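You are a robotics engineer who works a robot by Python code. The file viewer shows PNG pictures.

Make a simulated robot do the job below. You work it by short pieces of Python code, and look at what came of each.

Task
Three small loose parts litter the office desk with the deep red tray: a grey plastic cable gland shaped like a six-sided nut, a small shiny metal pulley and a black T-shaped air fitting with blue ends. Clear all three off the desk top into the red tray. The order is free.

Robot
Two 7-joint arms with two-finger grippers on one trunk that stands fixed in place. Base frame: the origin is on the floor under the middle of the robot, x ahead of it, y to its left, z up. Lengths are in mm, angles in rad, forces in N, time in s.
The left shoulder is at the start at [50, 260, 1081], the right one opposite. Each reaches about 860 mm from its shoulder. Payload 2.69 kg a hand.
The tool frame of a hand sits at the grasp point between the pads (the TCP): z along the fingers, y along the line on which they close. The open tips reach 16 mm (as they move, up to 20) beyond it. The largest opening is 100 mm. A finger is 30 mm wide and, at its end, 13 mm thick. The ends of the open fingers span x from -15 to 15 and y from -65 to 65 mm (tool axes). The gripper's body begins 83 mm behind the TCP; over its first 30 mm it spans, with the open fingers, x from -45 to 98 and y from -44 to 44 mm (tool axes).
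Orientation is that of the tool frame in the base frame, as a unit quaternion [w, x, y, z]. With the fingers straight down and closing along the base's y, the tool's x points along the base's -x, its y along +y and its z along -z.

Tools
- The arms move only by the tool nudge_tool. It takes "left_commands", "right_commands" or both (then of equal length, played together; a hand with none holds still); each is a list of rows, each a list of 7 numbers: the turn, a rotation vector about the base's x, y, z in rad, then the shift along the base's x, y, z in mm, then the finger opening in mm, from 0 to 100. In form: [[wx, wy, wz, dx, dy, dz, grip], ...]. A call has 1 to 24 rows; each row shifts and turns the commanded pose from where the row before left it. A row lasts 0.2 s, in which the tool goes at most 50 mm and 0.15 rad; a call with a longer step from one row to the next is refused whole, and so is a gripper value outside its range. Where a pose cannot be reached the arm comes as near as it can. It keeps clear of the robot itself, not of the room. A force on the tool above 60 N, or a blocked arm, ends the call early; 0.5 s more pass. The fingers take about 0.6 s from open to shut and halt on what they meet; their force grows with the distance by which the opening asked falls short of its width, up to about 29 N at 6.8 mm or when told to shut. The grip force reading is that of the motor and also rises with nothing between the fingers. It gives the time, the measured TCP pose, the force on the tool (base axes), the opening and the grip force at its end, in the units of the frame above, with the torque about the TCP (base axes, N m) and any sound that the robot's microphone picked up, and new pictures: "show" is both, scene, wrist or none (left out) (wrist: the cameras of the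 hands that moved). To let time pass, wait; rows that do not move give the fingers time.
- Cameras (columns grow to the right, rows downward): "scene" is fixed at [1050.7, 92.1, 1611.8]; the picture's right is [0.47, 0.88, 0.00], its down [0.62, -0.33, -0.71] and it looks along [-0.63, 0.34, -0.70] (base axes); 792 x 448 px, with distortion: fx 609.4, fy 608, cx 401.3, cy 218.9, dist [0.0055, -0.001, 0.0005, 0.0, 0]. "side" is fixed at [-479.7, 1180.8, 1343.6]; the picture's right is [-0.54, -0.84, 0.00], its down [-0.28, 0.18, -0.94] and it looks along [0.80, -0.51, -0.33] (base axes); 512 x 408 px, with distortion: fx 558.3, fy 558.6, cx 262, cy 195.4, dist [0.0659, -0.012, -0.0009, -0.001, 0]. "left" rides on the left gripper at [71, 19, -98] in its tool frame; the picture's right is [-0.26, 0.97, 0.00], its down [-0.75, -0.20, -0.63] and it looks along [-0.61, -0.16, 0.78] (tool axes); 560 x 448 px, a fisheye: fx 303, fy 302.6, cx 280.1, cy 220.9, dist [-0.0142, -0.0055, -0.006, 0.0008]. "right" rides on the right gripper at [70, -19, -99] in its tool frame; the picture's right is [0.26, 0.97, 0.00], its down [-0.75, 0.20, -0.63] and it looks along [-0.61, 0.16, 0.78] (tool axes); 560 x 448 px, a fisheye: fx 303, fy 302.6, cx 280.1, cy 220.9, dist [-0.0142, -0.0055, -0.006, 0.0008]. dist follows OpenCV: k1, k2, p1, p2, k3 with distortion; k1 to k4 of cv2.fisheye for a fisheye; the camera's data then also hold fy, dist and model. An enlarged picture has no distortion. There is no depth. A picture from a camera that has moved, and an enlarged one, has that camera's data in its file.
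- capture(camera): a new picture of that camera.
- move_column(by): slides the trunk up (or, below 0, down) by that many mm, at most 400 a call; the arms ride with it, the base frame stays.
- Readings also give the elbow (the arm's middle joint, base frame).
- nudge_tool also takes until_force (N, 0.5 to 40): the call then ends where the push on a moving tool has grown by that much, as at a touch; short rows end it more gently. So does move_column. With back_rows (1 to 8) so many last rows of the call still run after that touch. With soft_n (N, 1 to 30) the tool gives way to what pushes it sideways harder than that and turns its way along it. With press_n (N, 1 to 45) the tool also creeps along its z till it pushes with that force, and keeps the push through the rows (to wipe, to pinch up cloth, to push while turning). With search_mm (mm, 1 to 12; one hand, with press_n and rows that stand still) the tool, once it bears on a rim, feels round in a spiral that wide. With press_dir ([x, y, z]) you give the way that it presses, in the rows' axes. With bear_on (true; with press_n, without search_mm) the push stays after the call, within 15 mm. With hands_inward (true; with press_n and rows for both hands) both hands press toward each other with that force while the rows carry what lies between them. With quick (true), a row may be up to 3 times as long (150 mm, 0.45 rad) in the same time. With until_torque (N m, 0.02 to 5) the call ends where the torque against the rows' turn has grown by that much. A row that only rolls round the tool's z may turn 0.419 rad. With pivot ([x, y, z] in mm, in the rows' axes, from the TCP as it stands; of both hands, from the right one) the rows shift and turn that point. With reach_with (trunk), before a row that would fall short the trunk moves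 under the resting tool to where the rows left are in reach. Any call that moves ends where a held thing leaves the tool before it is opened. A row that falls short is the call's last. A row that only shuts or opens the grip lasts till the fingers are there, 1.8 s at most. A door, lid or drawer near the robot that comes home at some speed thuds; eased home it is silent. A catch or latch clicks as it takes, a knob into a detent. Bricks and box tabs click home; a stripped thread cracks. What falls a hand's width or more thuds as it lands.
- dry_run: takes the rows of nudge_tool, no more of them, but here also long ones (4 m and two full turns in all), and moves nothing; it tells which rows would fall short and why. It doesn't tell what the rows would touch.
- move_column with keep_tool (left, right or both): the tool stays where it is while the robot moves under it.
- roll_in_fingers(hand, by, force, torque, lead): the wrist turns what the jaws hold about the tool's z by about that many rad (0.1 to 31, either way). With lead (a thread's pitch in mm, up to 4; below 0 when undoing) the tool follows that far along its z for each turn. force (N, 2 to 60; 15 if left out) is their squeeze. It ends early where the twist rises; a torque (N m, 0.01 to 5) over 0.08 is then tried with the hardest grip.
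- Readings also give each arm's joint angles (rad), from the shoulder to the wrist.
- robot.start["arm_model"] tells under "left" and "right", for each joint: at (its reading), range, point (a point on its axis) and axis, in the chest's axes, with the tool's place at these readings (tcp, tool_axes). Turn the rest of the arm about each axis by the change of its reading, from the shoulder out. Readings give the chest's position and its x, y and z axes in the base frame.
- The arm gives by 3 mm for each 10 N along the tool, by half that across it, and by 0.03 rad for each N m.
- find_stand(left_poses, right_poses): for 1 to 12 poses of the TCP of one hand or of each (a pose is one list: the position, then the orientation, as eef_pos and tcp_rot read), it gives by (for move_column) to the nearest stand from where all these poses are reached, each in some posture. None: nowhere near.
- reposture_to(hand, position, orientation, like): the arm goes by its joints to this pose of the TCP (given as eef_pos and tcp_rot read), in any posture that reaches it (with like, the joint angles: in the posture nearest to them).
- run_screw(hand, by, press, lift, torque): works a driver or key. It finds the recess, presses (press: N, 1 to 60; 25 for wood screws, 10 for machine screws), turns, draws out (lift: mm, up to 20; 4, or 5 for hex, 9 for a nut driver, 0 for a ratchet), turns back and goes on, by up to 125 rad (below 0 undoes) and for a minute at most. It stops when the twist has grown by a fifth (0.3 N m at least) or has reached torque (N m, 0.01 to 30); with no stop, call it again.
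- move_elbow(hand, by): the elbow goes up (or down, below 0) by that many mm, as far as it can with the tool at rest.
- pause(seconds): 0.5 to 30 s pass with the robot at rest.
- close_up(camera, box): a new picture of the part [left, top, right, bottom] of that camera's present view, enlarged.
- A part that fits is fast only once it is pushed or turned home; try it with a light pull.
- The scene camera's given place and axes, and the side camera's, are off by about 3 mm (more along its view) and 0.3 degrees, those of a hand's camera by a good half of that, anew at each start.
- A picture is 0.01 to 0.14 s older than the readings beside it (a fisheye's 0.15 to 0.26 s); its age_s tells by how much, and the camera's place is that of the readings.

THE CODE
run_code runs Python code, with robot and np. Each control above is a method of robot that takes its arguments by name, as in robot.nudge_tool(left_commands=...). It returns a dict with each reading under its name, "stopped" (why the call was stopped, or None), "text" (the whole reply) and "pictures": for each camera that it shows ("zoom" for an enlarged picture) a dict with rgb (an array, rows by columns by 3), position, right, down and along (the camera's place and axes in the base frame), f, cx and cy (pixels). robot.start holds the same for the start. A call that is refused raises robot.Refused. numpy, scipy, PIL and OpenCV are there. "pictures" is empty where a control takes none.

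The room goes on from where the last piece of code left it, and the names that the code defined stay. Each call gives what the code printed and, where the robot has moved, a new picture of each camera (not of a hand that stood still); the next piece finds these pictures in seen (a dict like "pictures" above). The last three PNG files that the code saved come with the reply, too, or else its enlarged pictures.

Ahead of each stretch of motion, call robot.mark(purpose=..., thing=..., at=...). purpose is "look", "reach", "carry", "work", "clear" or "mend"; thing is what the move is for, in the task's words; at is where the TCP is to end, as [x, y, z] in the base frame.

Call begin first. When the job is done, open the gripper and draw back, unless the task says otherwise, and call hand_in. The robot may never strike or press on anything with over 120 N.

Request:
begin()

```text
The code runs in /workdir/runs/start0.
time_s: 0.0
left_eef_pos: [364.6, 481.3, 1109.0]
left_tcp_rot: [0.0, -0.001, 1.0, 0.0]
left_contact_force: [-0.4, -0.1, 0.2]
left_wrist_torque: [0.0, -0.01, 0.01]
left_gripper_width: 100.1
left_grasp_force: 0.1
left_joint angles: [0.047, 2.033, 0.291, 1.74, 2.096, -1.794, 0.288]
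left_elbow: [61.1, 553.6, 1232.0]
right_eef_pos: [442.3, 50.6, 1139.9]
right_tcp_rot: [0.0, 0.0, 1.0, 0.0]
right_contact_force: [0.5, 0.0, -1.0]
right_wrist_torque: [0.01, 0.0, 0.02]
right_gripper_width: 100.1
right_grasp_force: 0.1
right_joint angles: [2.028, -0.028, -1.356, 1.154, -1.21, 1.92, -1.843]
right_elbow: [341.9, -233.2, 1231.7]
trunk travel left (down, up): [-139.0, 184.0]
chest position: [-0.1, -0.1, 1081.6]
chest axes: [[1.0, -0.0002, 0.0], [0.0002, 1.0, 0.0], [0.0, 0.0, 1.0]]
at 0 s; pictures: scene, right, left, side
```

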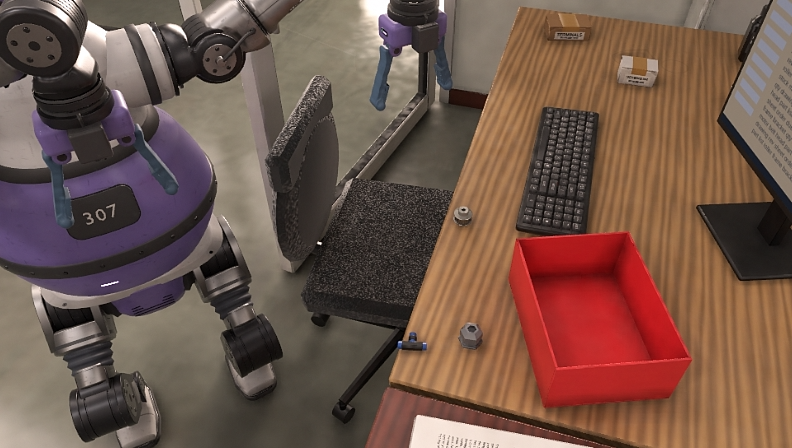

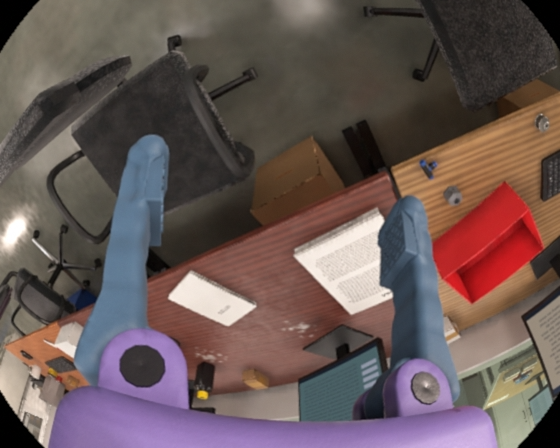

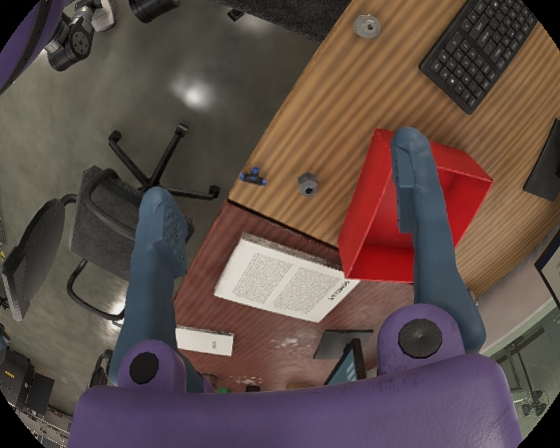

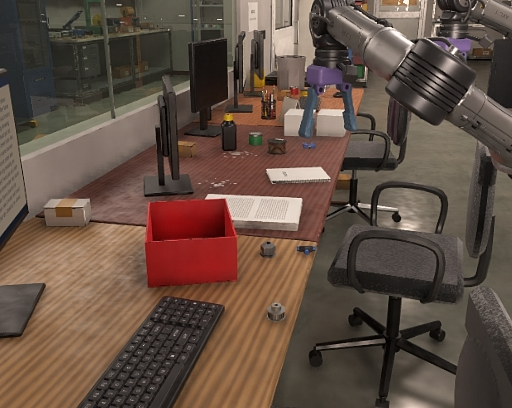

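```python
import cv2
from PIL import Image
S=robot.start
print(S.keys())
for k,p in S['pictures'].items():
    print(k,{a:(b if a!='rgb' else b.shape) for a,b in p.items()})
print(S['arm_model'])
z1=robot.close_up(camera='scene',box=[385,300,505,368])['pictures']['zoom']
z2=robot.close_up(camera='side',box=[245,228,335,330])['pictures']['zoom']
z3=robot.close_up(camera='left',box=[230,145,330,215])['pictures']['zoom']
for z in (z1,z2,z3): print({a:(b if a!='rgb' else b.shape) for a,b in z.items()})
```

```text
dict_keys(['stopped', 'text', 'time_s', 'left_eef_pos', 'left_tcp_rot', 'left_contact_force', 'left_wrist_torque', 'left_gripper_width', 'left_grasp_force', 'left_joint angles', 'left_elbow', 'right_eef_pos', 'right_tcp_rot', 'right_contact_force', 'right_wrist_torque', 'right_gripper_width', 'right_grasp_force', 'right_joint angles', 'right_elbow', 'trunk travel left (down, up)', 'chest position', 'chest axes', 'pictures', 'arm_model'])
scene {'position': array([1050.7,   92.1, 1611.8]), 'right': array([0.4745, 0.8803, 0.    ]), 'down': array([ 0.6165, -0.3323, -0.7138]), 'along': array([-0.6283,  0.3387, -0.7004]), 'f': 609.4, 'cx': 401.3, 'cy': 218.9, 'fy': 608.0, 'dist': array([ 0.0055, -0.001 ,  0.0005,  0.    ,  0.    ]), 'model': 'radial', 'age_s': 0.021, 'rgb': (448, 792, 3)}
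right {'position': array([ 371.6,   32. , 1240.5]), 'right': array([-0.2562,  0.9666,  0.0014]), 'down': array([0.7517, 0.1983, 0.6289]), 'along': array([ 0.6077,  0.1623, -0.7774]), 'f': 303.0, 'cx': 280.1, 'cy': 220.9, 'fy': 302.6, 'dist': array([-0.0142, -0.0055, -0.006 ,  0.0008]), 'model': 'fisheye', 'age_s': 0.203, 'rgb': (448, 560, 3)}
left {'position': array([ 292.3,  500.3, 1207.1]), 'right': array([2.577e-01, 9.662e-01, 1.000e-04]), 'down': array([ 0.7504, -0.2002,  0.6298]), 'along': array([ 0.6086, -0.1622, -0.7768]), 'f': 303.0, 'cx': 280.1, 'cy': 220.9, 'fy': 302.6, 'dist': array([-0.0142, -0.0055, -0.006 ,  0.0008]), 'model': 'fisheye', 'age_s': 0.181, 'rgb': (448, 560, 3)}
side {'position': array([-479.7, 1180.8, 1343.6]), 'right': array([-0.5397, -0.8419,  0.    ]), 'down': array([-0.277 ,  0.1776, -0.9443]), 'along': array([ 0.795 , -0.5097, -0.329 ]), 'f': 558.3, 'cx': 262.0, 'cy': 195.4, 'fy': 558.6, 'dist': array([ 0.0659, -0.012 , -0.0009, -0.001 ,  0.    ]), 'model': 'radial', 'age_s': 0.033, 'rgb': (408, 512, 3)}
{'left': {'at': [0.04695, 2.03278, 0.2906, 1.74027, 2.09701, -1.7942, 0.28868], 'range': [[-1.15192, 2.96706], [-0.40143, 2.56563], [-2.56563, 2.56563], [0.03491, 2.51327], [-2.86234, 2.86234], [-2.00713, 2.00713], [-3.00197, 3.00197]], 'point': [[50.0, 191.4, 0.0], [50.0, 260.0, 0.0], [47.9, 348.6, 44.1], [62.0, 552.8, 153.0], [160.5, 541.7, 185.5], [364.0, 481.5, 233.7], [364.0, 481.5, 178.7]], 'axis': [[0.0, -1.0, 0.0], [0.9989, 0.0, 0.047], [0.0209, -0.8952, -0.4453], [0.3265, 0.4271, -0.8432], [-0.935, 0.2768, -0.2218], [-0.2839, -0.9589, 0.0001], [-0.0002, 0.0002, 1.0]], 'slides': [False, False, False, False, False, False, False], 'tcp': [364.0, 481.5, 28.7], 'tool_axes': [[-1.0, -0.0008, -0.0002], [-0.0008, 1.0, -0.0002], [0.0002,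 -0.0002, -1.0]]}, 'right': {'at': [2.0286, -0.02827, -1.3563, 1.15366, -1.21004, 1.92004, -1.84377], 'range': [[-1.15192, 2.96706], [-0.40143, 2.56563], [-2.56563, 2.56563], [0.03491, 2.51327], [-2.86234, 2.86234], [-2.00713, 2.00713], [-3.00197, 3.00197]], 'point': [[50.0, -191.4, 0.0], [50.0, -260.0, 0.0], [138.8, -257.2, 43.7], [343.5, -231.2, 149.4], [386.9, -145.9, 191.1], [442.3, 50.8, 265.6], [442.3, 50.9, 210.6]], 'axis': [[0.0, -1.0, 0.0], [0.442, 0.0, -0.897], [0.8966, 0.0282, 0.4419], [-0.4265, -0.2128, 0.8791], [0.2546, 0.9044, 0.3425], [-0.9626, 0.2709, 0.0001], [0.0, 0.0002, -1.0]], 'slides': [False, False, False, False, False, False, False], 'tcp': [442.3, 50.9, 60.6], 'tool_axes': [[-1.0, 0.0013, 0.0], [0.0013, 1.0, 0.0002], [0.0, 0.0002, -1.0]]}}
{'position': array([1050.7,   92.1, 1611.8]), 'right': array([0.4745, 0.8803, 0.    ]), 'down': array([ 0.6165, -0.3323, -0.7138]), 'along': array([-0.6283,  0.3387, -0.7004]), 'f': 3999.0, 'cx': 109.4, 'cy': -533.2, 'age_s': 0.021, 'rgb': (447, 792, 3)}
{'position': array([-479.7, 1180.8, 1343.6]), 'right': array([-0.5397, -0.8419,  0.    ]), 'down': array([-0.277 ,  0.1776, -0.9443]), 'along': array([ 0.795 , -0.5097, -0.329 ]), 'f': 2252.2, 'cx': 143.0, 'cy': -131.3, 'age_s': 0.033, 'rgb': (410, 512, 3)}
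{'position': array([ 292.3,  500.3, 1207.1]), 'right': array([2.577e-01, 9.662e-01, 1.000e-04]), 'down': array([ 0.7504, -0.2002,  0.6298]), 'along': array([ 0.6086, -0.1622, -0.7768]), 'f': 1642.8, 'cx': 280.1, 'cy': 508.8, 'age_s': 0.181, 'rgb': (560, 560, 3)}
at 0 s; pictures: 002_zoom.png, 003_zoom.png, 004_zoom.png
```

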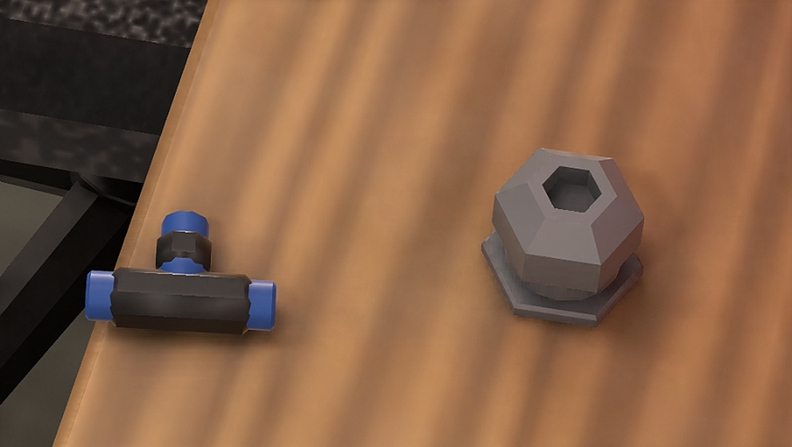

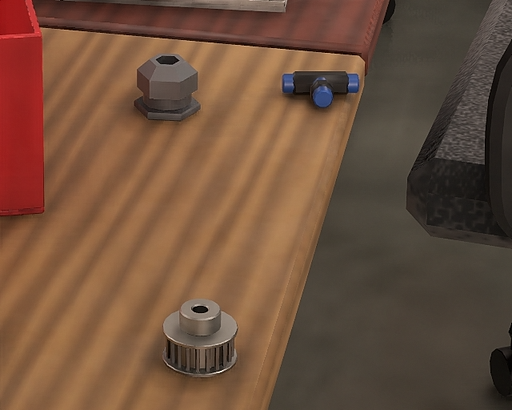

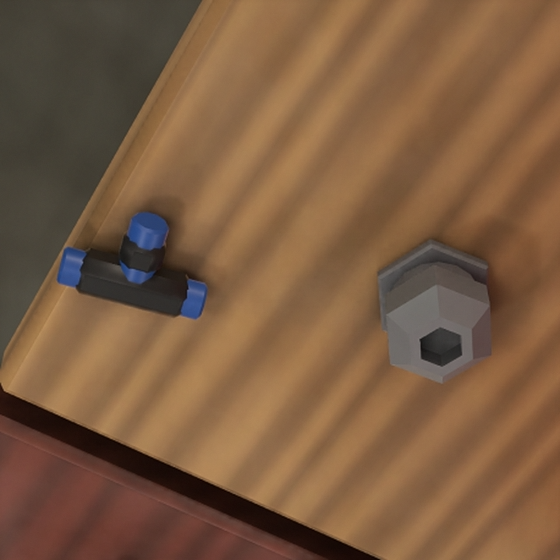

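```python
def ray(p,u,v):
    if 'model' in p:
        K=np.array([[p['f'],0,p['cx']],[0,p['fy'],p['cy']],[0,0,1.]])
        pt=np.array([[[u,v]]],float)
        if p['model']=='fisheye': x,y=cv2.fisheye.undistortPoints(pt,K,np.array(p['dist'],float))[0,0]
        else: x,y=cv2.undistortPoints(pt,K,np.array(p['dist'],float))[0,0]
    else: x,y=(u-p['cx'])/p['f'],(v-p['cy'])/p['f']
    d=x*p['right']+y*p['down']+p['along']
    return np.array(p['position']),d/np.linalg.norm(d)
def tri(*obs):
    A=np.zeros((3,3));b=np.zeros(3);rs=[ray(*o) for o in obs]
    for o,d in rs:
        M=np.eye(3)-np.outer(d,d);A+=M;b+=M@o
    X=np.linalg.solve(A,b)
    return X.round(1),[round(float(np.linalg.norm(np.cross(X-o,d))),1) for o,d in rs]
def onz(p,u,v,z):
    o,d=ray(p,u,v);return (o+d*(z-o[2])/d[2]).round(1)
def proj(p,X):
    r=np.array(X,float)-p['position'];c=np.array([r@p['right'],r@p['down'],r@p['along']])
    if 'model' in p:
        K=np.array([[p['f'],0,p['cx']],[0,p['fy'],p['cy']],[0,0,1.]])
        if p['model']=='fisheye': return cv2.fisheye.projectPoints(c.reshape(1,1,3),np.zeros(3),np.zeros(3),K,np.array(p['dist'],float))[0][0,0]
        return cv2.projectPoints(c.reshape(1,1,3),np.zeros(3),np.zeros(3),K,np.array(p['dist'],float))[0][0,0]
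    return np.array([p['cx']+p['f']*c[0]/c[2],p['cy']+p['f']*c[1]/c[2]])
P=S['pictures']
print('gland top',tri((z1,572,188),(z2,168,59),(z3,441,346)))
print('T stem end',tri((z1,185,218),(z2,322,97),(z3,148,224)))
print('T left end',tri((z1,88,296),(z2,358,83),(z3,63,265)))
print('T right end',tri((z1,274,305),(z2,283,83),(z3,203,301)))
z4=robot.close_up(camera='scene',box=[423,192,503,238])['pictures']['zoom']
z5=robot.close_up(camera='left',box=[337,0,397,55])['pictures']['zoom']
z6=robot.close_up(camera='scene',box=[470,220,720,420])['pictures']['zoom']
```

```text
gland top (array([583.7, 477.3, 773.7]), [0.5, 3.1, 2.6])
T stem end (array([531. , 396. , 748.9]), [1.4, 4.0, 2.6])
T left end (array([538.6, 363.4, 747.2]), [1.3, 2.8, 1.6])
T right end (array([563.5, 403.6, 747.4]), [1.1, 3.0, 2.1])
at 0 s; pictures: 005_zoom.png, 006_zoom.png, 007_zoom.png
```

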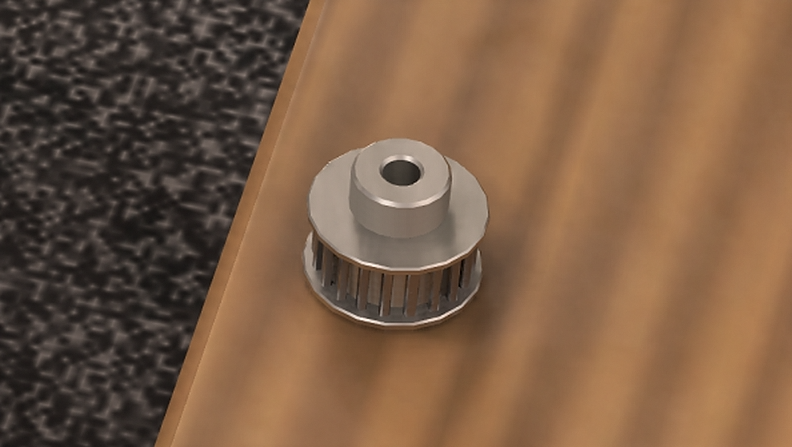

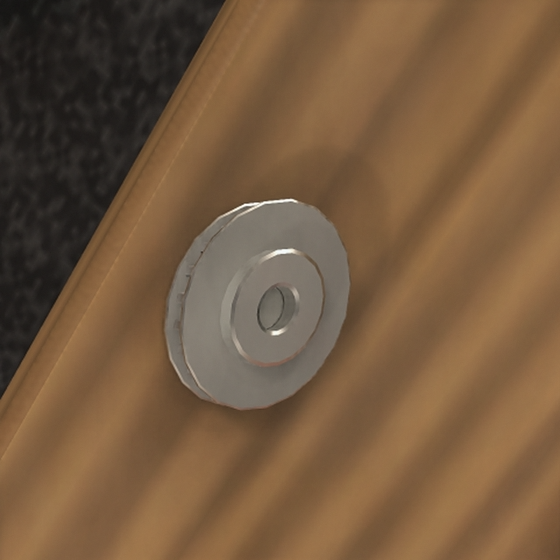

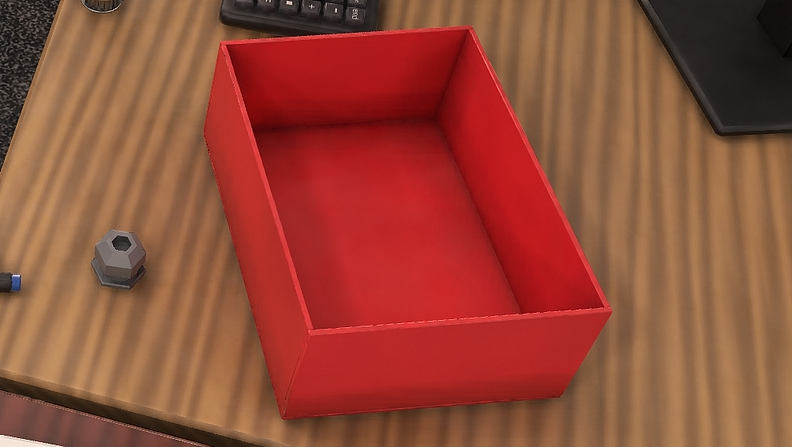

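```python
print('pulley top',tri((z4,401,170),(z2,200,308),(z5,278,308)))
z7=robot.close_up(camera='side',box=[130,185,260,295])['pictures']['zoom']
z8=robot.close_up(camera='left',box=[320,110,510,300])['pictures']['zoom']
z9=robot.close_up(camera='right',box=[405,140,475,215])['pictures']['zoom']
```

```text
pulley top (array([332.2, 622.4, 769.3]), [1.6, 3.5, 2.4])
at 0 s; pictures: 008_zoom.png, 009_zoom.png, 010_zoom.png
```

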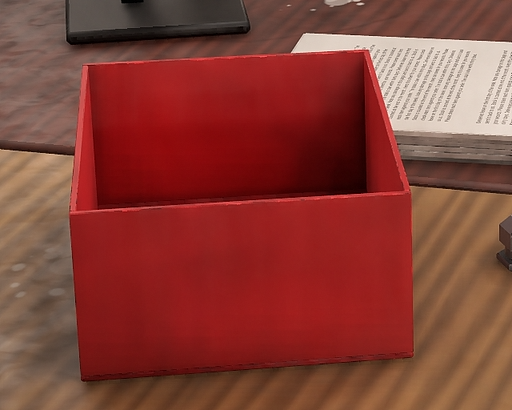

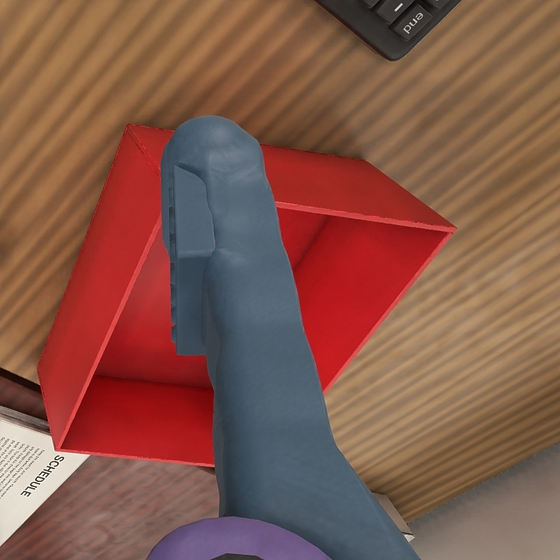

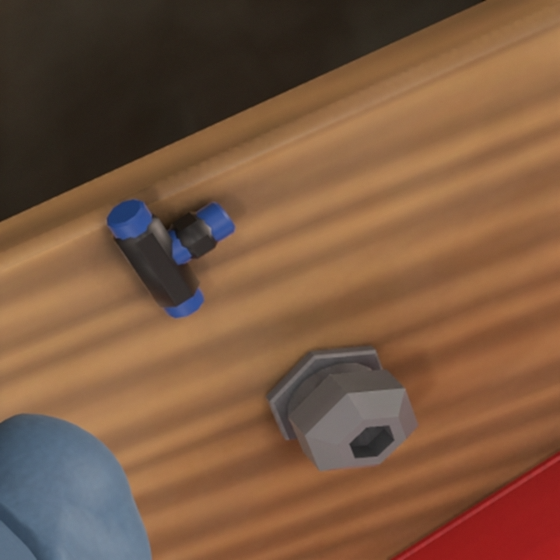

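```python
print('A',tri((z6,221,41),(z7,411,192)))
print('B',tri((z6,472,27),(z7,70,212),(z8,456,229)))
print('C',tri((z6,612,310),(z7,83,65)))
print('D',tri((z6,309,333),(z7,368,50),(z8,55,452)))
print("A'",tri((z6,205,135),(z7,413,356),(z8,128,124)))
print("B'",tri((z7,81,380),(z8,362,159)))
print("D'",tri((z6,283,418),(z8,38,372)))
print('gland top',tri((z1,572,188),(z2,168,59),(z3,441,346),(z9,372,441)), tri((z1,572,188),(z3,441,346),(z9,372,441)))
print('T left end',tri((z1,88,296),(z2,358,83),(z3,63,265),(z9,127,212)))
print('pulley',tri((z4,401,170),(z5,278,308)))
for z in (737,740,743):
    print(z,'gland base',[onz(z1,*q,z) for q in [(482,250),(515,315),(596,324),(643,272)]])
print('gland hex', [onz(z1,*q,765) for q in [(494,195),(526,254),(601,264),(644,218)]])
print('gland hex top', [onz(z1,*q,773) for q in [(541,148),(611,157),(620,186),(590,223),(545,217),(527,181)]])
print('pulley',[onz(z4,*q,758) for q in [(308,208),(489,212),(398,271)]])
for pts,im in (([(204,0),(54,447)],z1),([(308,0),(153,447)],z4),([(200,0),(0,360)],z3),([(222,0),(0,400)],z5)):
    print('edge',[onz(im,*q,738) for q in pts])
```

```text
A (array([505.6, 613.3, 851.5]), [1.5, 1.5])
B (array([585.6, 793.8, 849.9]), [1.0, 3.3, 3.8])
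C (array([821.4, 693.3, 850.7]), [0.8, 0.8])
D (array([742.1, 509.3, 849.8]), [0.8, 2.8, 2.6])
A' (array([507.1, 612.1, 740.6]), [0.1, 2.5, 2.5])
B' (array([587.1, 793.6, 738.7]), [4.5, 4.5])
D' (array([742.9, 508.2, 744. ]), [0.7, 0.7])
gland top (array([584.4, 477.5, 774.8]), [1.2, 2.3, 3.8, 3.0]) (array([583.8, 476.5, 775.5]), [0.7, 3.3, 3.3])
T left end (array([539.1, 364. , 748.3]), [2.1, 2.0, 2.6, 2.6])
pulley (array([331.6, 620.4, 770.9]), [0.7, 0.7])
737 gland base [array([568.3, 462.4, 737. ]), array([589.2, 459.3, 737. ]), array([601.3, 476.1, 737. ]), array([593.8, 495.5, 737. ])]
740 gland base [array([569.9, 461.1, 740. ]), array([590.7, 458. , 740. ]), array([602.8, 474.8, 740. ]), array([595.4, 494.1, 740. ])]
743 gland base [array([571.6, 459.8, 743. ]), array([592.3, 456.7, 743. ]), array([604.4, 473.4, 743. ]), array([597. , 492.7, 743. ])]
gland hex [array([571. , 462.1, 765. ]), array([590. , 459.6, 765. ]), array([601.5, 474.6, 765. ]), array([595. , 491.9, 765. ])]
gland hex top [array([569. , 476.9, 773. ]), array([579.8, 491.1, 773. ]), array([588.3, 488.2, 773. ]), array([594.1, 475.3, 773. ]), array([587.3, 466.4, 773. ]), array([575.9, 468.3, 773. ])]
pulley [array([321.2, 606. , 758. ]), array([340.1, 638.5, 758. ]), array([345.9, 612.4, 758. ])]
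edge [array([463.2, 438.3, 738. ]), array([567.8, 336.7, 738. ])]
edge [array([247.8, 653. , 738. ]), array([349., 553., 738.])]
edge [array([467.8, 429.2, 738. ]), array([571.7, 326.6, 738. ])]
edge [array([277.7, 618.9, 738. ]), array([334.9, 562.7, 738. ])]
at 0 s; pictures: none, as the robot has not moved
```

```python
h1=robot.close_up(camera='side',box=[280,0,400,145])['pictures']['zoom']
h2=robot.close_up(camera='scene',box=[340,0,500,120])['pictures']['zoom']
h3=robot.close_up(camera='scene',box=[0,0,240,240])['pictures']['zoom']
print(proj(P['side'],S['left_eef_pos']),proj(P['side'],S['right_eef_pos']))
```

```text
[329.43703249 126.20876166] [447.741813    87.28891655]
at 0 s; pictures: 011_zoom.png, 012_zoom.png, 013_zoom.png
```

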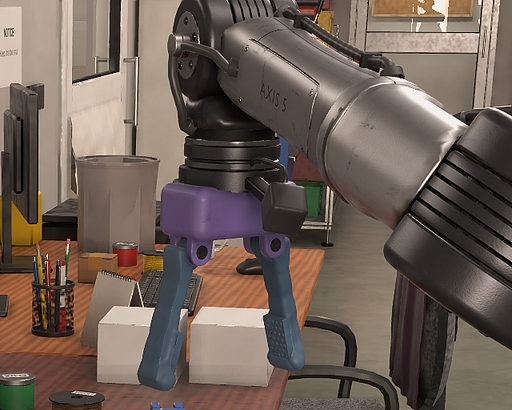

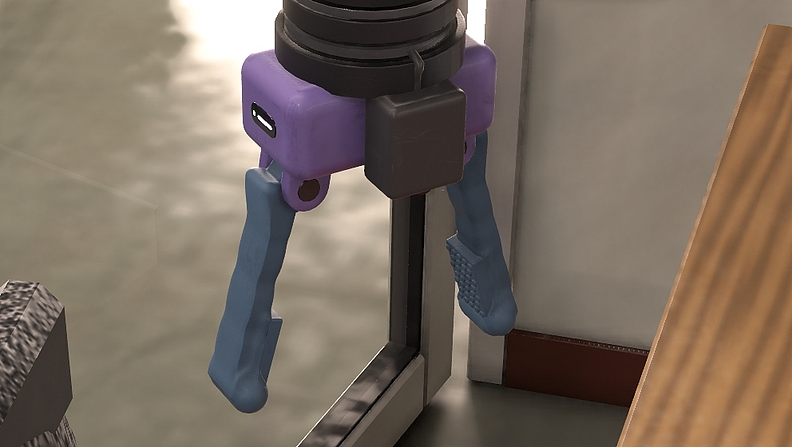

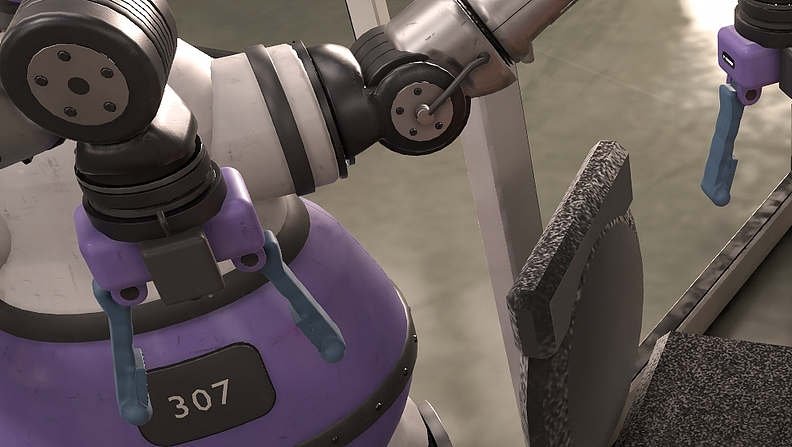

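```python
from scipy.spatial.transform import Rotation as Rot, Slerp
print('chair top', tri((P['scene'],322,76),(P['side'],478,289)))
A=np.array([506,612.5]);U=np.array([236.2,-102.5]);U/=np.linalg.norm(U);V=np.array([-U[1],U[0]])
def tray(u,v,z): return np.r_[A+u*U+v*V,z]
def ori(az,lean):
    a,t=np.radians(az),np.radians(lean)
    h=np.array([np.cos(a),np.sin(a),0]);up=np.array([0,0,1.])
    z=h*np.sin(t)-up*np.cos(t);x=h*np.cos(t)+up*np.sin(t)
    return Rot.from_matrix(np.c_[x,np.cross(z,x),z])
def q(R): x,y,z,w=R.as_quat();return [w,x,y,z]
def Rq(q): return Rot.from_quat([q[1],q[2],q[3],q[0]])
M=S['arm_model']['left']
def fk(j):
    R=np.eye(3);t=np.zeros(3);pts=[]
    for i in range(7):
        p=np.array(M['point'][i]);pts.append(R@p+t)
        Ri=Rot.from_rotvec(np.array(M['axis'][i])*(j[i]-M['at'][i])).as_matrix()
        t=t+R@(p-Ri@p);R=R@Ri
    return R@np.array(M['tcp'])+t,R@np.array(M['tool_axes']).T,np.array(pts)
for e in (0.035,0.2,0.4,0.6,0.8):
    j=list(M['at']);j[3]=e;pts=fk(j)[2];print(e,np.linalg.norm(pts[5]-pts[1]))
poses={'pul':([332,621.5,764],ori(58,28)),'pulP':(tray(65,135,767),ori(58,28)),
'gl':([584,477,765],ori(52,25)),'glP':(tray(120,102,768),ori(52,25)),
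'T':([543,388,762],ori(58,8)),'TP':(tray(62,75,766),ori(60,13))}
for k,(p,R) in poses.items():
    w=np.array(p)-205*R.as_matrix()[:,2]
    print(k,np.round(p),np.round(w),np.hypot(w[0]-50,w[1]-260).round(),robot.find_stand(left_poses=[list(map(float,p))+q(R)])['text'])
print(robot.find_stand(left_poses=[list(map(float,p))+q(R) for p,R in poses.values()])['text'])
def rows_to(seq,p0,R0,g=60):
    out=[]
    for p,R in seq:
        out.append([*map(float,(R*R0.inv()).as_rotvec()),*map(float,np.array(p)-p0),g]);p0=np.array(p,float);R0=R
    return out
seq=[]
for k,(p,R) in poses.items():
    up=np.array(p,float);up[2]=900
    seq+=[(up,R),(p,R),(up,R)]
print(robot.dry_run(left_commands=rows_to(seq,np.array(S['left_eef_pos']),Rq(S['left_tcp_rot'])))['text'])
```

```text
chair top (array([-14.7, 483.2, 926.9]), [6.1, 6.1])
0.035 650.574563723736
0.2 650.727002355475
0.4 644.9808332319553
0.6 632.7917803996147
0.8 614.2817263609785
pul [332. 622. 764.] [281. 540. 945.] 363.0 by: 0.0
pulP [619. 710. 767.] [568. 629. 948.] 636.0 by: None
gl [584 477 765] [531. 409. 951.] 503.0 by: 0.0
glP [657. 658. 768.] [603. 590. 954.] 644.0 by: None
T [543 388 762] [528. 364. 965.] 489.0 by: 0.0
TP [593. 657. 766.] [570. 617. 966.] 630.0 by: None
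by: None
left hand would fall short: row 11 (row 11: the arm is stretched; short by 12.0 mm and 0.0 rad; another posture of the arm reaches the last pose; with reach_with the robot looks for a place from which the rows are in reach)
at 0 s; pictures: scene, side
```

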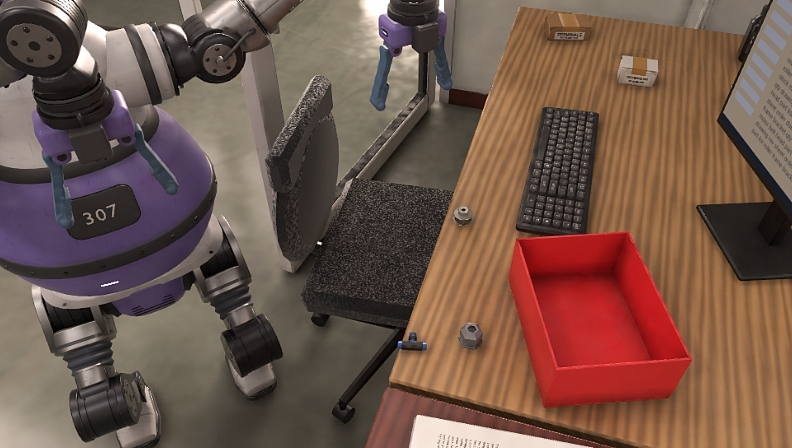

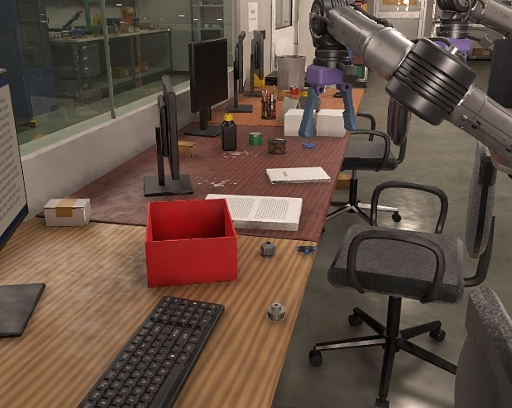

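```python
c1=robot.close_up(camera='side',box=[372,270,512,408])['pictures']['zoom']
c2=robot.close_up(camera='scene',box=[170,20,430,280])['pictures']['zoom']
c3=robot.close_up(camera='side',box=[332,0,512,300])['pictures']['zoom']
```

```text
at 0 s; pictures: 023_zoom.png, 024_zoom.png, 025_zoom.png
```

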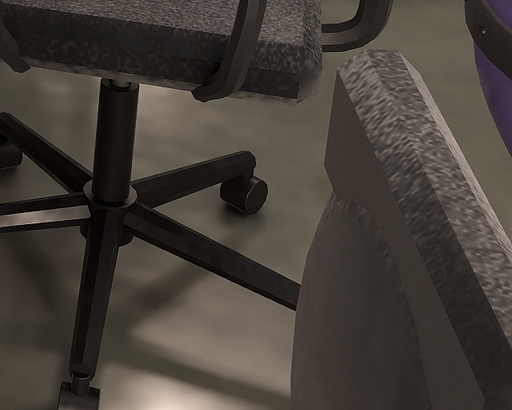

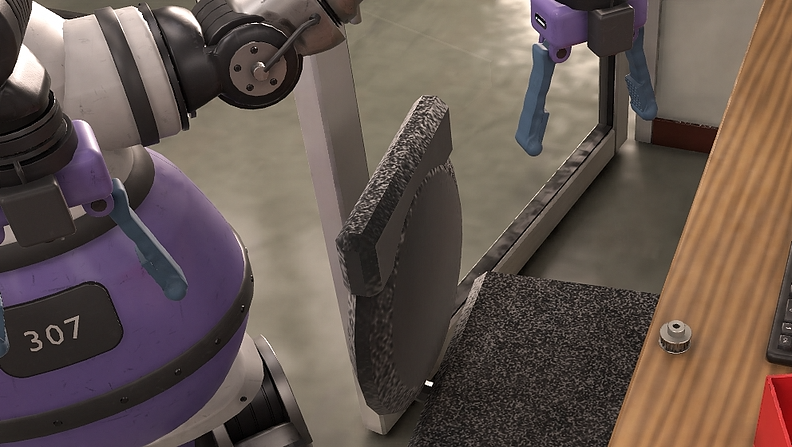

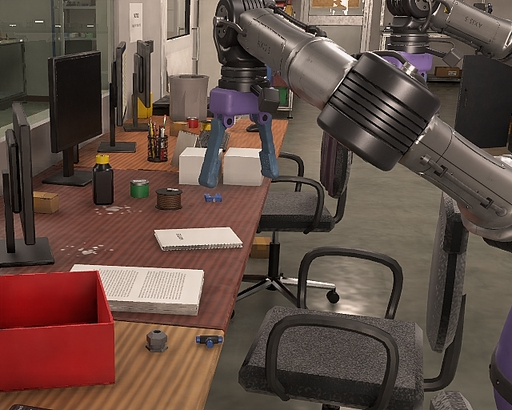

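```python
X,e=tri((c2,357,236),(c1,366,52));print(X,e)
print(onz(c2,435,98,X[2]))
for u,v,az,ln in [(72,140,58,32),(128,108,40,32),(122,110,52,32),(62,82,62,16),(62,90,58,20),(70,110,52,30)]:
    p=tray(u,v,768);R=ori(az,ln);w=p-205*R.as_matrix()[:,2]
    print((u,v,az,ln),np.round(w),np.hypot(w[0]-50,w[1]-260).round(),np.linalg.norm(w-[50,260,1081.6]).round(),robot.find_stand(left_poses=[list(map(float,p))+q(R)])['text'],
      robot.dry_run(left_commands=rows_to([([332,621,900],R),(p+[0,0,130],R),(p,R)],np.array(S['left_eef_pos']),Rq(S['left_tcp_rot'])))['text'])
```

```text
[ 87.  332.7 838.6] [4.8, 4.8]
[-156.2  530.9  838.6]
(72, 140, 58, 32) [570. 620. 942.] 633.0 648.0 by: None every row is in reach
(128, 108, 40, 32) [583. 591. 942.] 627.0 643.0 by: None every row is in reach
(122, 110, 52, 32) [595. 579. 942.] 631.0 647.0 by: None every row is in reach
(62, 82, 62, 16) [569. 613. 965.] 628.0 638.0 by: None every row is in reach
(62, 90, 58, 20) [562. 611. 961.] 620.0 632.0 by: None every row is in reach
(70, 110, 52, 30) [551. 605. 946.] 608.0 623.0 by: -100.0 every row is in reach
at 0 s; pictures: scene, side
```

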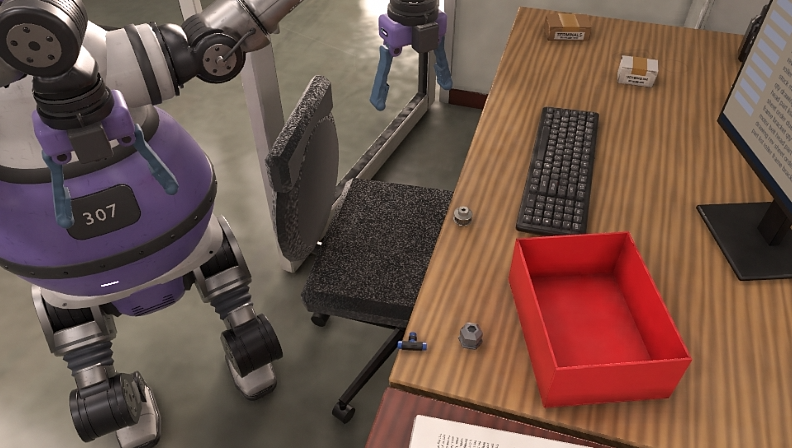

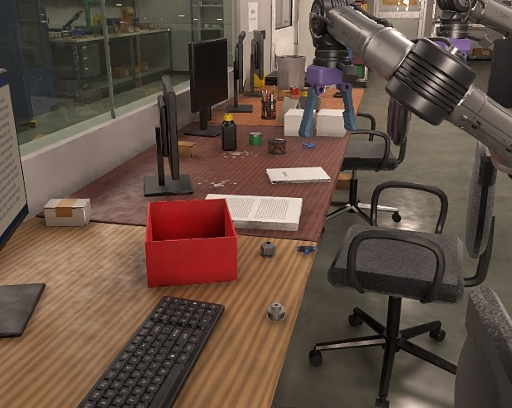

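```python
st={'p':np.array(S['left_eef_pos'],float),'R':Rq(S['left_tcp_rot']),'g':100.}
def smooth(pts,r=40):
    pts=[np.array(p,float) for p in pts];out=[pts[0]]
    for a,b,c in zip(pts,pts[1:],pts[2:]):
        la,lc=np.linalg.norm(a-b),np.linalg.norm(c-b)
        p0=b+(a-b)*min(r/la,.5);p2=b+(c-b)*min(r/lc,.5)
        out+=[(1-t)**2*p0+2*t*(1-t)*b+t*t*p2 for t in np.linspace(0,1,15)]
    out.append(pts[-1]);out=np.array(out)
    s=np.r_[0,np.cumsum(np.linalg.norm(np.diff(out,axis=0),axis=1))]
    return out,s
def plan(way,R=None,g=None,v=38,w=0.14,r=40,rot=(0,1),gr=(0,1),acc=0.2,nmin=3,frm=None):
    f=frm or st
    R=f['R'] if R is None else R;g=f['g'] if g is None else g
    C,s=smooth([f['p']]+list(way),r);L=s[-1];rv=(R*f['R'].inv()).as_rotvec()
    n=int(np.ceil(max(L/v,np.linalg.norm(rv)/w/(rot[1]-rot[0]))/(1-acc)));n=min(24,max(n,nmin))
    t=np.linspace(0,1,n+1);vm=1/(1-acc)
    k=np.where(t<acc,vm*t*t/(2*acc),np.where(t>1-acc,1-vm*(1-t)**2/(2*acc),vm*(t-acc/2)))
    pp=np.c_[[np.interp(k*L,s,C[:,i]) for i in range(3)]].T
    kr=np.clip((k-rot[0])/(rot[1]-rot[0]),0,1);kg=np.clip((k-gr[0])/(gr[1]-gr[0]),0,1)
    rows=[[*map(float,rv*(kr[i+1]-kr[i])),*map(float,pp[i+1]-pp[i]),float(f['g']+(g-f['g'])*kg[i+1])] for i in range(n)]
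    return {'rows':rows,'p':pp[-1],'R':R,'g':g,'pp':pp,'RR':[Rot.from_rotvec(rv*a)*f['R'] for a in kr]}
def brief(o):
    print('stopped',o['stopped'],{k:o[k] for k in o if k.startswith('left') or k in('time_s','chest position') or 'sound' in k})
def go(pl,**kw):
    o=robot.nudge_tool(left_commands=pl['rows'],**kw)
    if o['stopped']: st.update(p=np.array(o['left_eef_pos'],float),R=Rq(o['left_tcp_rot']),g=pl['g'])
    else: st.update(p=pl['p'],R=pl['R'],g=pl['g'])
    brief(o);print('cmd',st['p'].round(1),'rot err',(Rq(o['left_tcp_rot'])*st['R'].inv()).as_rotvec().round(3));return o
Rp=ori(58,32);zp=Rp.as_matrix()[:,2]
pre=np.array([330,618.5,766])-70*zp
robot.mark(purpose='reach',thing='small shiny metal pulley',at=[330,618.5,766])
o=robot.move_column(by=-85);brief(o)
st['p']=np.array(o['left_eef_pos'],float)
pl=plan([pre-60*zp,pre],Rp,68)
d=robot.dry_run(left_commands=pl['rows'])['text'];print(len(pl['rows']),d)
if 'every row' in d and not o['stopped']: o=go(pl)
```

```text
stopped None {'time_s': 1.6, 'left_eef_pos': [364.1, 481.4, 1024.3], 'left_tcp_rot': [0.0, -0.001, 1.0, 0.0], 'left_contact_force': [0.1, -0.4, -1.0], 'left_wrist_torque': [0.01, 0.01, -0.03], 'left_gripper_width': 100.1, 'left_grasp_force': 0.0, 'left_joint angles': [0.049, 2.035, 0.288, 1.74, 2.098, -1.792, 0.288], 'left_elbow': [62.7, 553.6, 1150.4], 'chest position': [-0.2, -1.1, 995.6]}
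20 every row is in reach
stopped None {'time_s': 6.1, 'left_eef_pos': [310.8, 587.6, 826.4], 'left_tcp_rot': [-0.132, 0.842, 0.465, 0.24], 'left_contact_force': [0.1, 0.5, 0.1], 'left_wrist_torque': [0.0, 0.0, -0.03], 'left_gripper_width': 69.8, 'left_grasp_force': 0.0, 'left_joint angles': [0.602, 2.136, -0.915, 2.267, 1.176, -1.018, -1.578], 'left_elbow': [-35.3, 544.2, 1140.0], "left joints allow a turn about the tool's z of": [1.745, -4.712], 'chest position': [-0.1, -1.0, 995.5]}
cmd [310.3 587.  825.4] rot err [-0.004  0.001 -0.003]
at 6 s; pictures: scene, right, left, side
```

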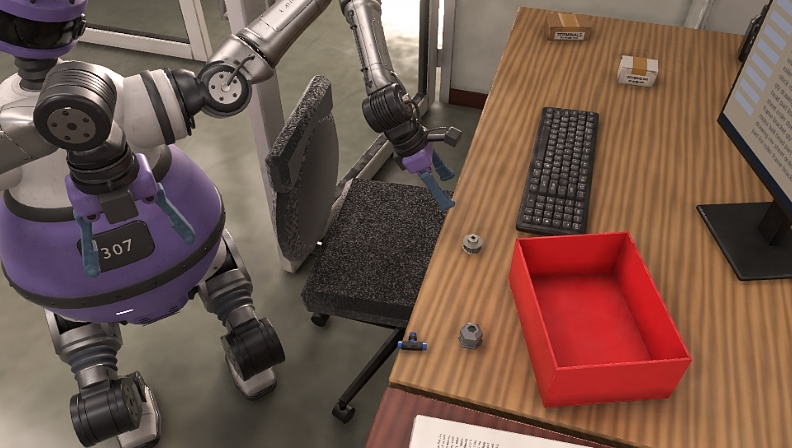

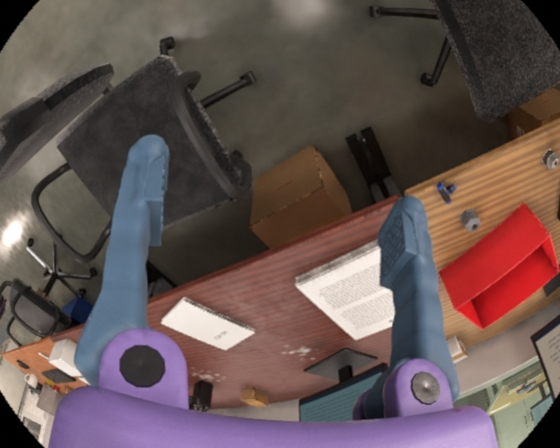

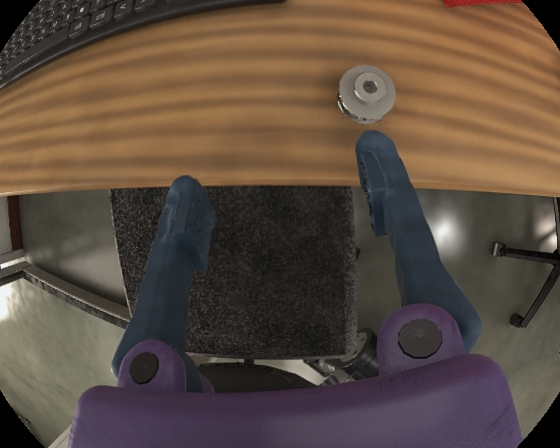

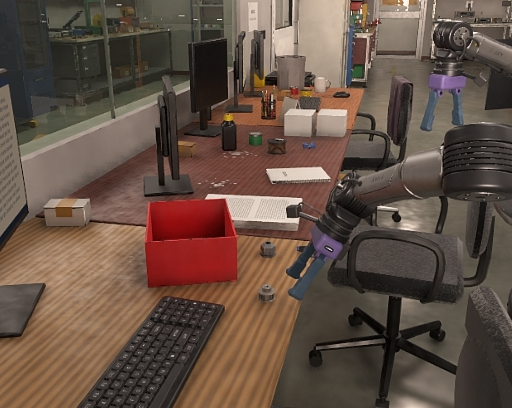

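```python
a1=robot.close_up(camera='scene',box=[433,220,513,266])['pictures']['zoom']
a2=robot.close_up(camera='side',box=[240,220,340,315])['pictures']['zoom']
a3=robot.close_up(camera='left',box=[322,50,412,140])['pictures']['zoom']
```

```text
at 6 s; pictures: 043_zoom.png, 044_zoom.png, 045_zoom.png
```

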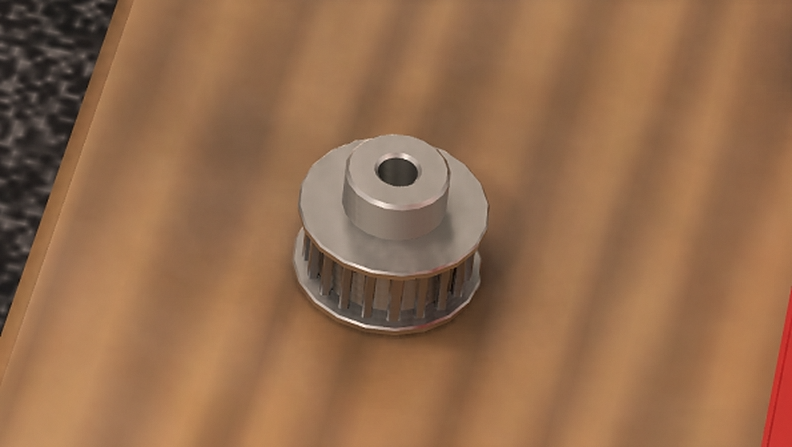

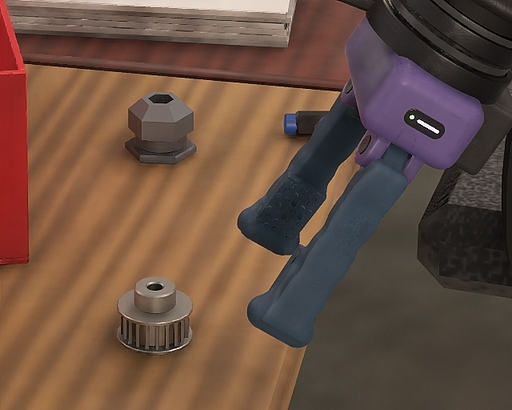

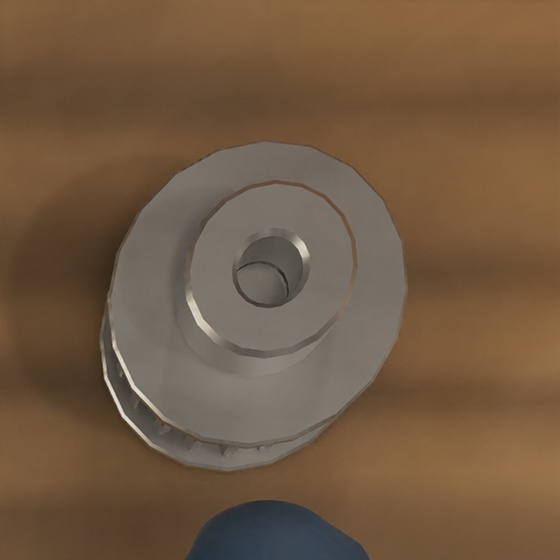

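```python
print(tri((a1,398,170),(a2,155,286),(a3,272,267)),tri((a1,398,170),(a3,272,267)),tri((a2,155,286),(a3,272,267)))
print([ (z,onz(a3,272,267,z)) for z in (767,769,771)])
for z in (757,759,761):
    pts=np.array([onz(a3,*k,z) for k in [(267,141),(374,190),(407,288),(335,412),(236,446),(150,412),(108,300),(147,203)]])
    c=np.linalg.lstsq(np.c_[2*pts[:,:2],np.ones(len(pts))],(pts[:,:2]**2).sum(1),rcond=None)[0];print(z,c[:2],2*np.sqrt(c[2]+c[0]**2+c[1]**2))
for z in (738,740,742):
    pts=np.array([onz(a1,*k,z) for k in [(293,262),(312,300),(350,326),(390,334),(430,328),(465,305),(480,275)]])
    c=np.linalg.lstsq(np.c_[2*pts[:,:2],np.ones(len(pts))],(pts[:,:2]**2).sum(1),rcond=None)[0];print('base',z,c[:2],2*np.sqrt(c[2]+c[0]**2+c[1]**2))
print([ (z,onz(a1,398,170,z)) for z in (767,769,771)])
Rm=Rq(o['left_tcp_rot']).as_matrix();pm=np.array(o['left_eef_pos'])
for sx in(-15,15):
  for sy in(-42,42): print(sx,sy,proj(a2,pm+Rm@[sx,sy,19]))
print(onz(a2,160,99,774),onz(z2,168,59,774))
print(onz(a2,168,0,774))
b1=robot.close_up(camera='side',box=[270,170,400,305])['pictures']['zoom']
```

```text
(array([399.3, 602.2, 767.5]), [4.5, 6.3, 6.3]) (array([396.1, 604.3, 757.4]), [0.6, 0.6]) (array([392.6, 605.6, 776.4]), [3.8, 3.8])
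[(767, array([393. , 603.8, 767. ])), (769, array([392.3, 603.6, 769. ])), (771, array([391.6, 603.4, 771. ]))]
757 [392.57849159 603.83146478] 37.47467392583342
759 [391.89387313 603.61930005] 37.08056592427658
761 [391.26901642 603.41965105] 36.70251234983958
base 738 [402.20076679 598.73509011] 37.39050413671038
base 740 [403.64347033 597.61574154] 37.40228625651066
base 742 [405.1434696  596.42303952] 37.24115022067543
[(767, array([403.3, 598. , 767. ])), (769, array([404.8, 596.8, 769. ])), (771, array([406.4, 595.6, 771. ]))]
-15 -42 [306.20111173 346.93432042]
-15 42 [292.91967056 257.3024051 ]
15 -42 [249.1356662  315.49971202]
15 42 [239.74988595 227.62410608]
[586.  480.3 774. ] [587.1 478.5 774. ]
[711.8 391.7 774. ]
at 6 s; pictures: 046_zoom.png
```

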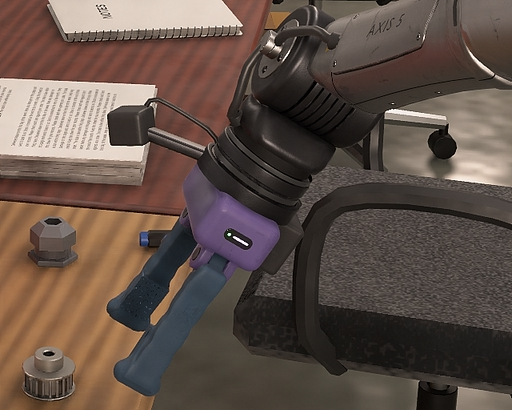

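```python
def overlay(z,pts,name):
    im=np.ascontiguousarray(z['rgb']).copy()
    for X in pts:
        u,v=proj(z,X);cv2.drawMarker(im,(int(round(u)),int(round(v))),(0,255,0),cv2.MARKER_CROSS,12,1)
    Image.fromarray(im).save(name)
b2=robot.close_up(camera='scene',box=[350,120,520,220])['pictures']['zoom']
tips=[pm+Rm@[sx,sy,19] for sx in(-15,15) for sy in(-49,-36,36,49)]+[pm]+[pm+Rm@[0,s,-98] for s in(-44,44)]
overlay(b2,tips,'o1.png')
b3=robot.close_up(camera='left',box=[140,90,420,300])['pictures']['zoom']
overlay(b3,tips,'o2.png')
overlay(a2,tips,'o3.png')
print({k:v for k,v in a3.items() if k!='rgb'}, Rm.T@(a3['position']-pm))
print(onz(seen['left'],370,87,769),onz(seen['scene'],473,237,769))
```

```text
{'position': array([330.4, 585.1, 946.7]), 'right': array([ 0.7005, -0.7011, -0.1333]), 'down': array([-0.6873, -0.7131,  0.1389]), 'along': array([-0.1924, -0.0056, -0.9813]), 'f': 1337.7, 'cx': -173.8, 'cy': 929.2, 'age_s': 0.192} [ 70.44445613  18.02799314 -97.85228696]
[391.7 603.6 769. ] [403.5 597.1 769. ]
at 6 s; pictures: o1.png, o2.png, o3.png
```

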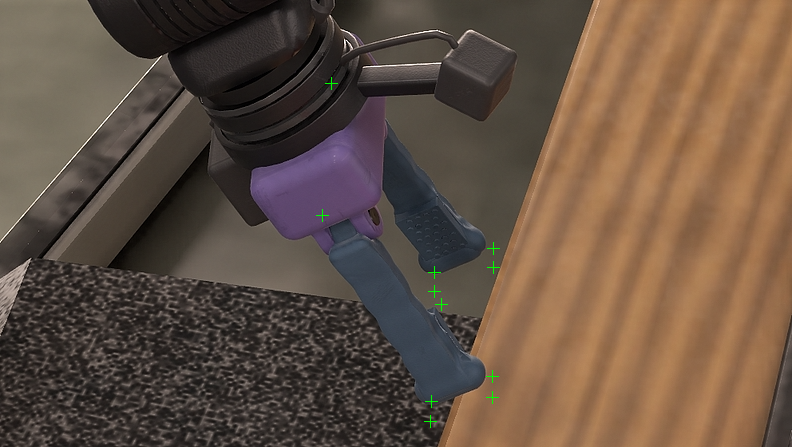

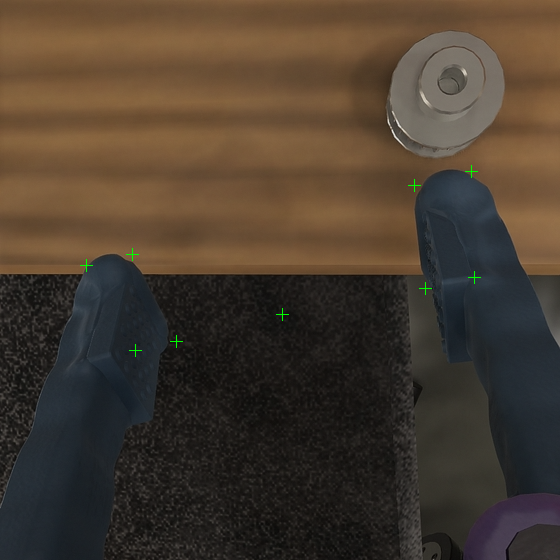

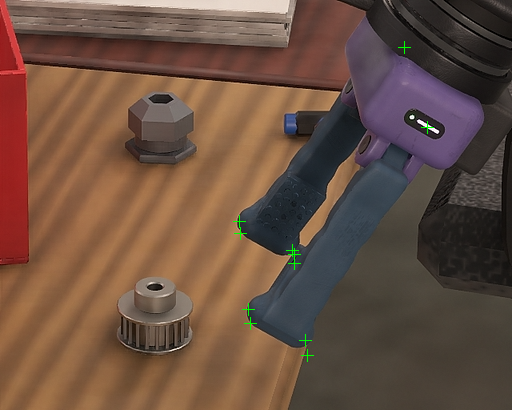

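```python
print('before',tri((a1,398,170),(a2,155,286)))
o=robot.pause(seconds=0.7);brief(o)
a1=robot.close_up(camera='scene',box=[433,220,513,266])['pictures']['zoom']
a2=robot.close_up(camera='side',box=[240,220,340,315])['pictures']['zoom']
a3=robot.close_up(camera='left',box=[322,40,432,150])['pictures']['zoom']
```

```text
before (array([406.3, 598.3, 769.4]), [2.1, 2.1])
stopped None {'time_s': 6.9, 'left_eef_pos': [310.7, 587.5, 826.6], 'left_tcp_rot': [-0.131, 0.842, 0.466, 0.241], 'left_contact_force': [-0.2, -0.4, 0.1], 'left_mean force': [-0.22, 0.19, -0.22], 'left_wrist_torque': [0.01, 0.02, 0.04], 'left_gripper_width': 69.8, 'left_grasp_force': 0.0, 'left_joint angles': [0.602, 2.136, -0.915, 2.267, 1.176, -1.019, -1.576], 'left_elbow': [-33.9, 545.2, 1137.3], 'chest position': [-0.1, -1.0, 995.5]}
at 7 s; pictures: scene, side, 050_zoom.png, 051_zoom.png, 052_zoom.png
```

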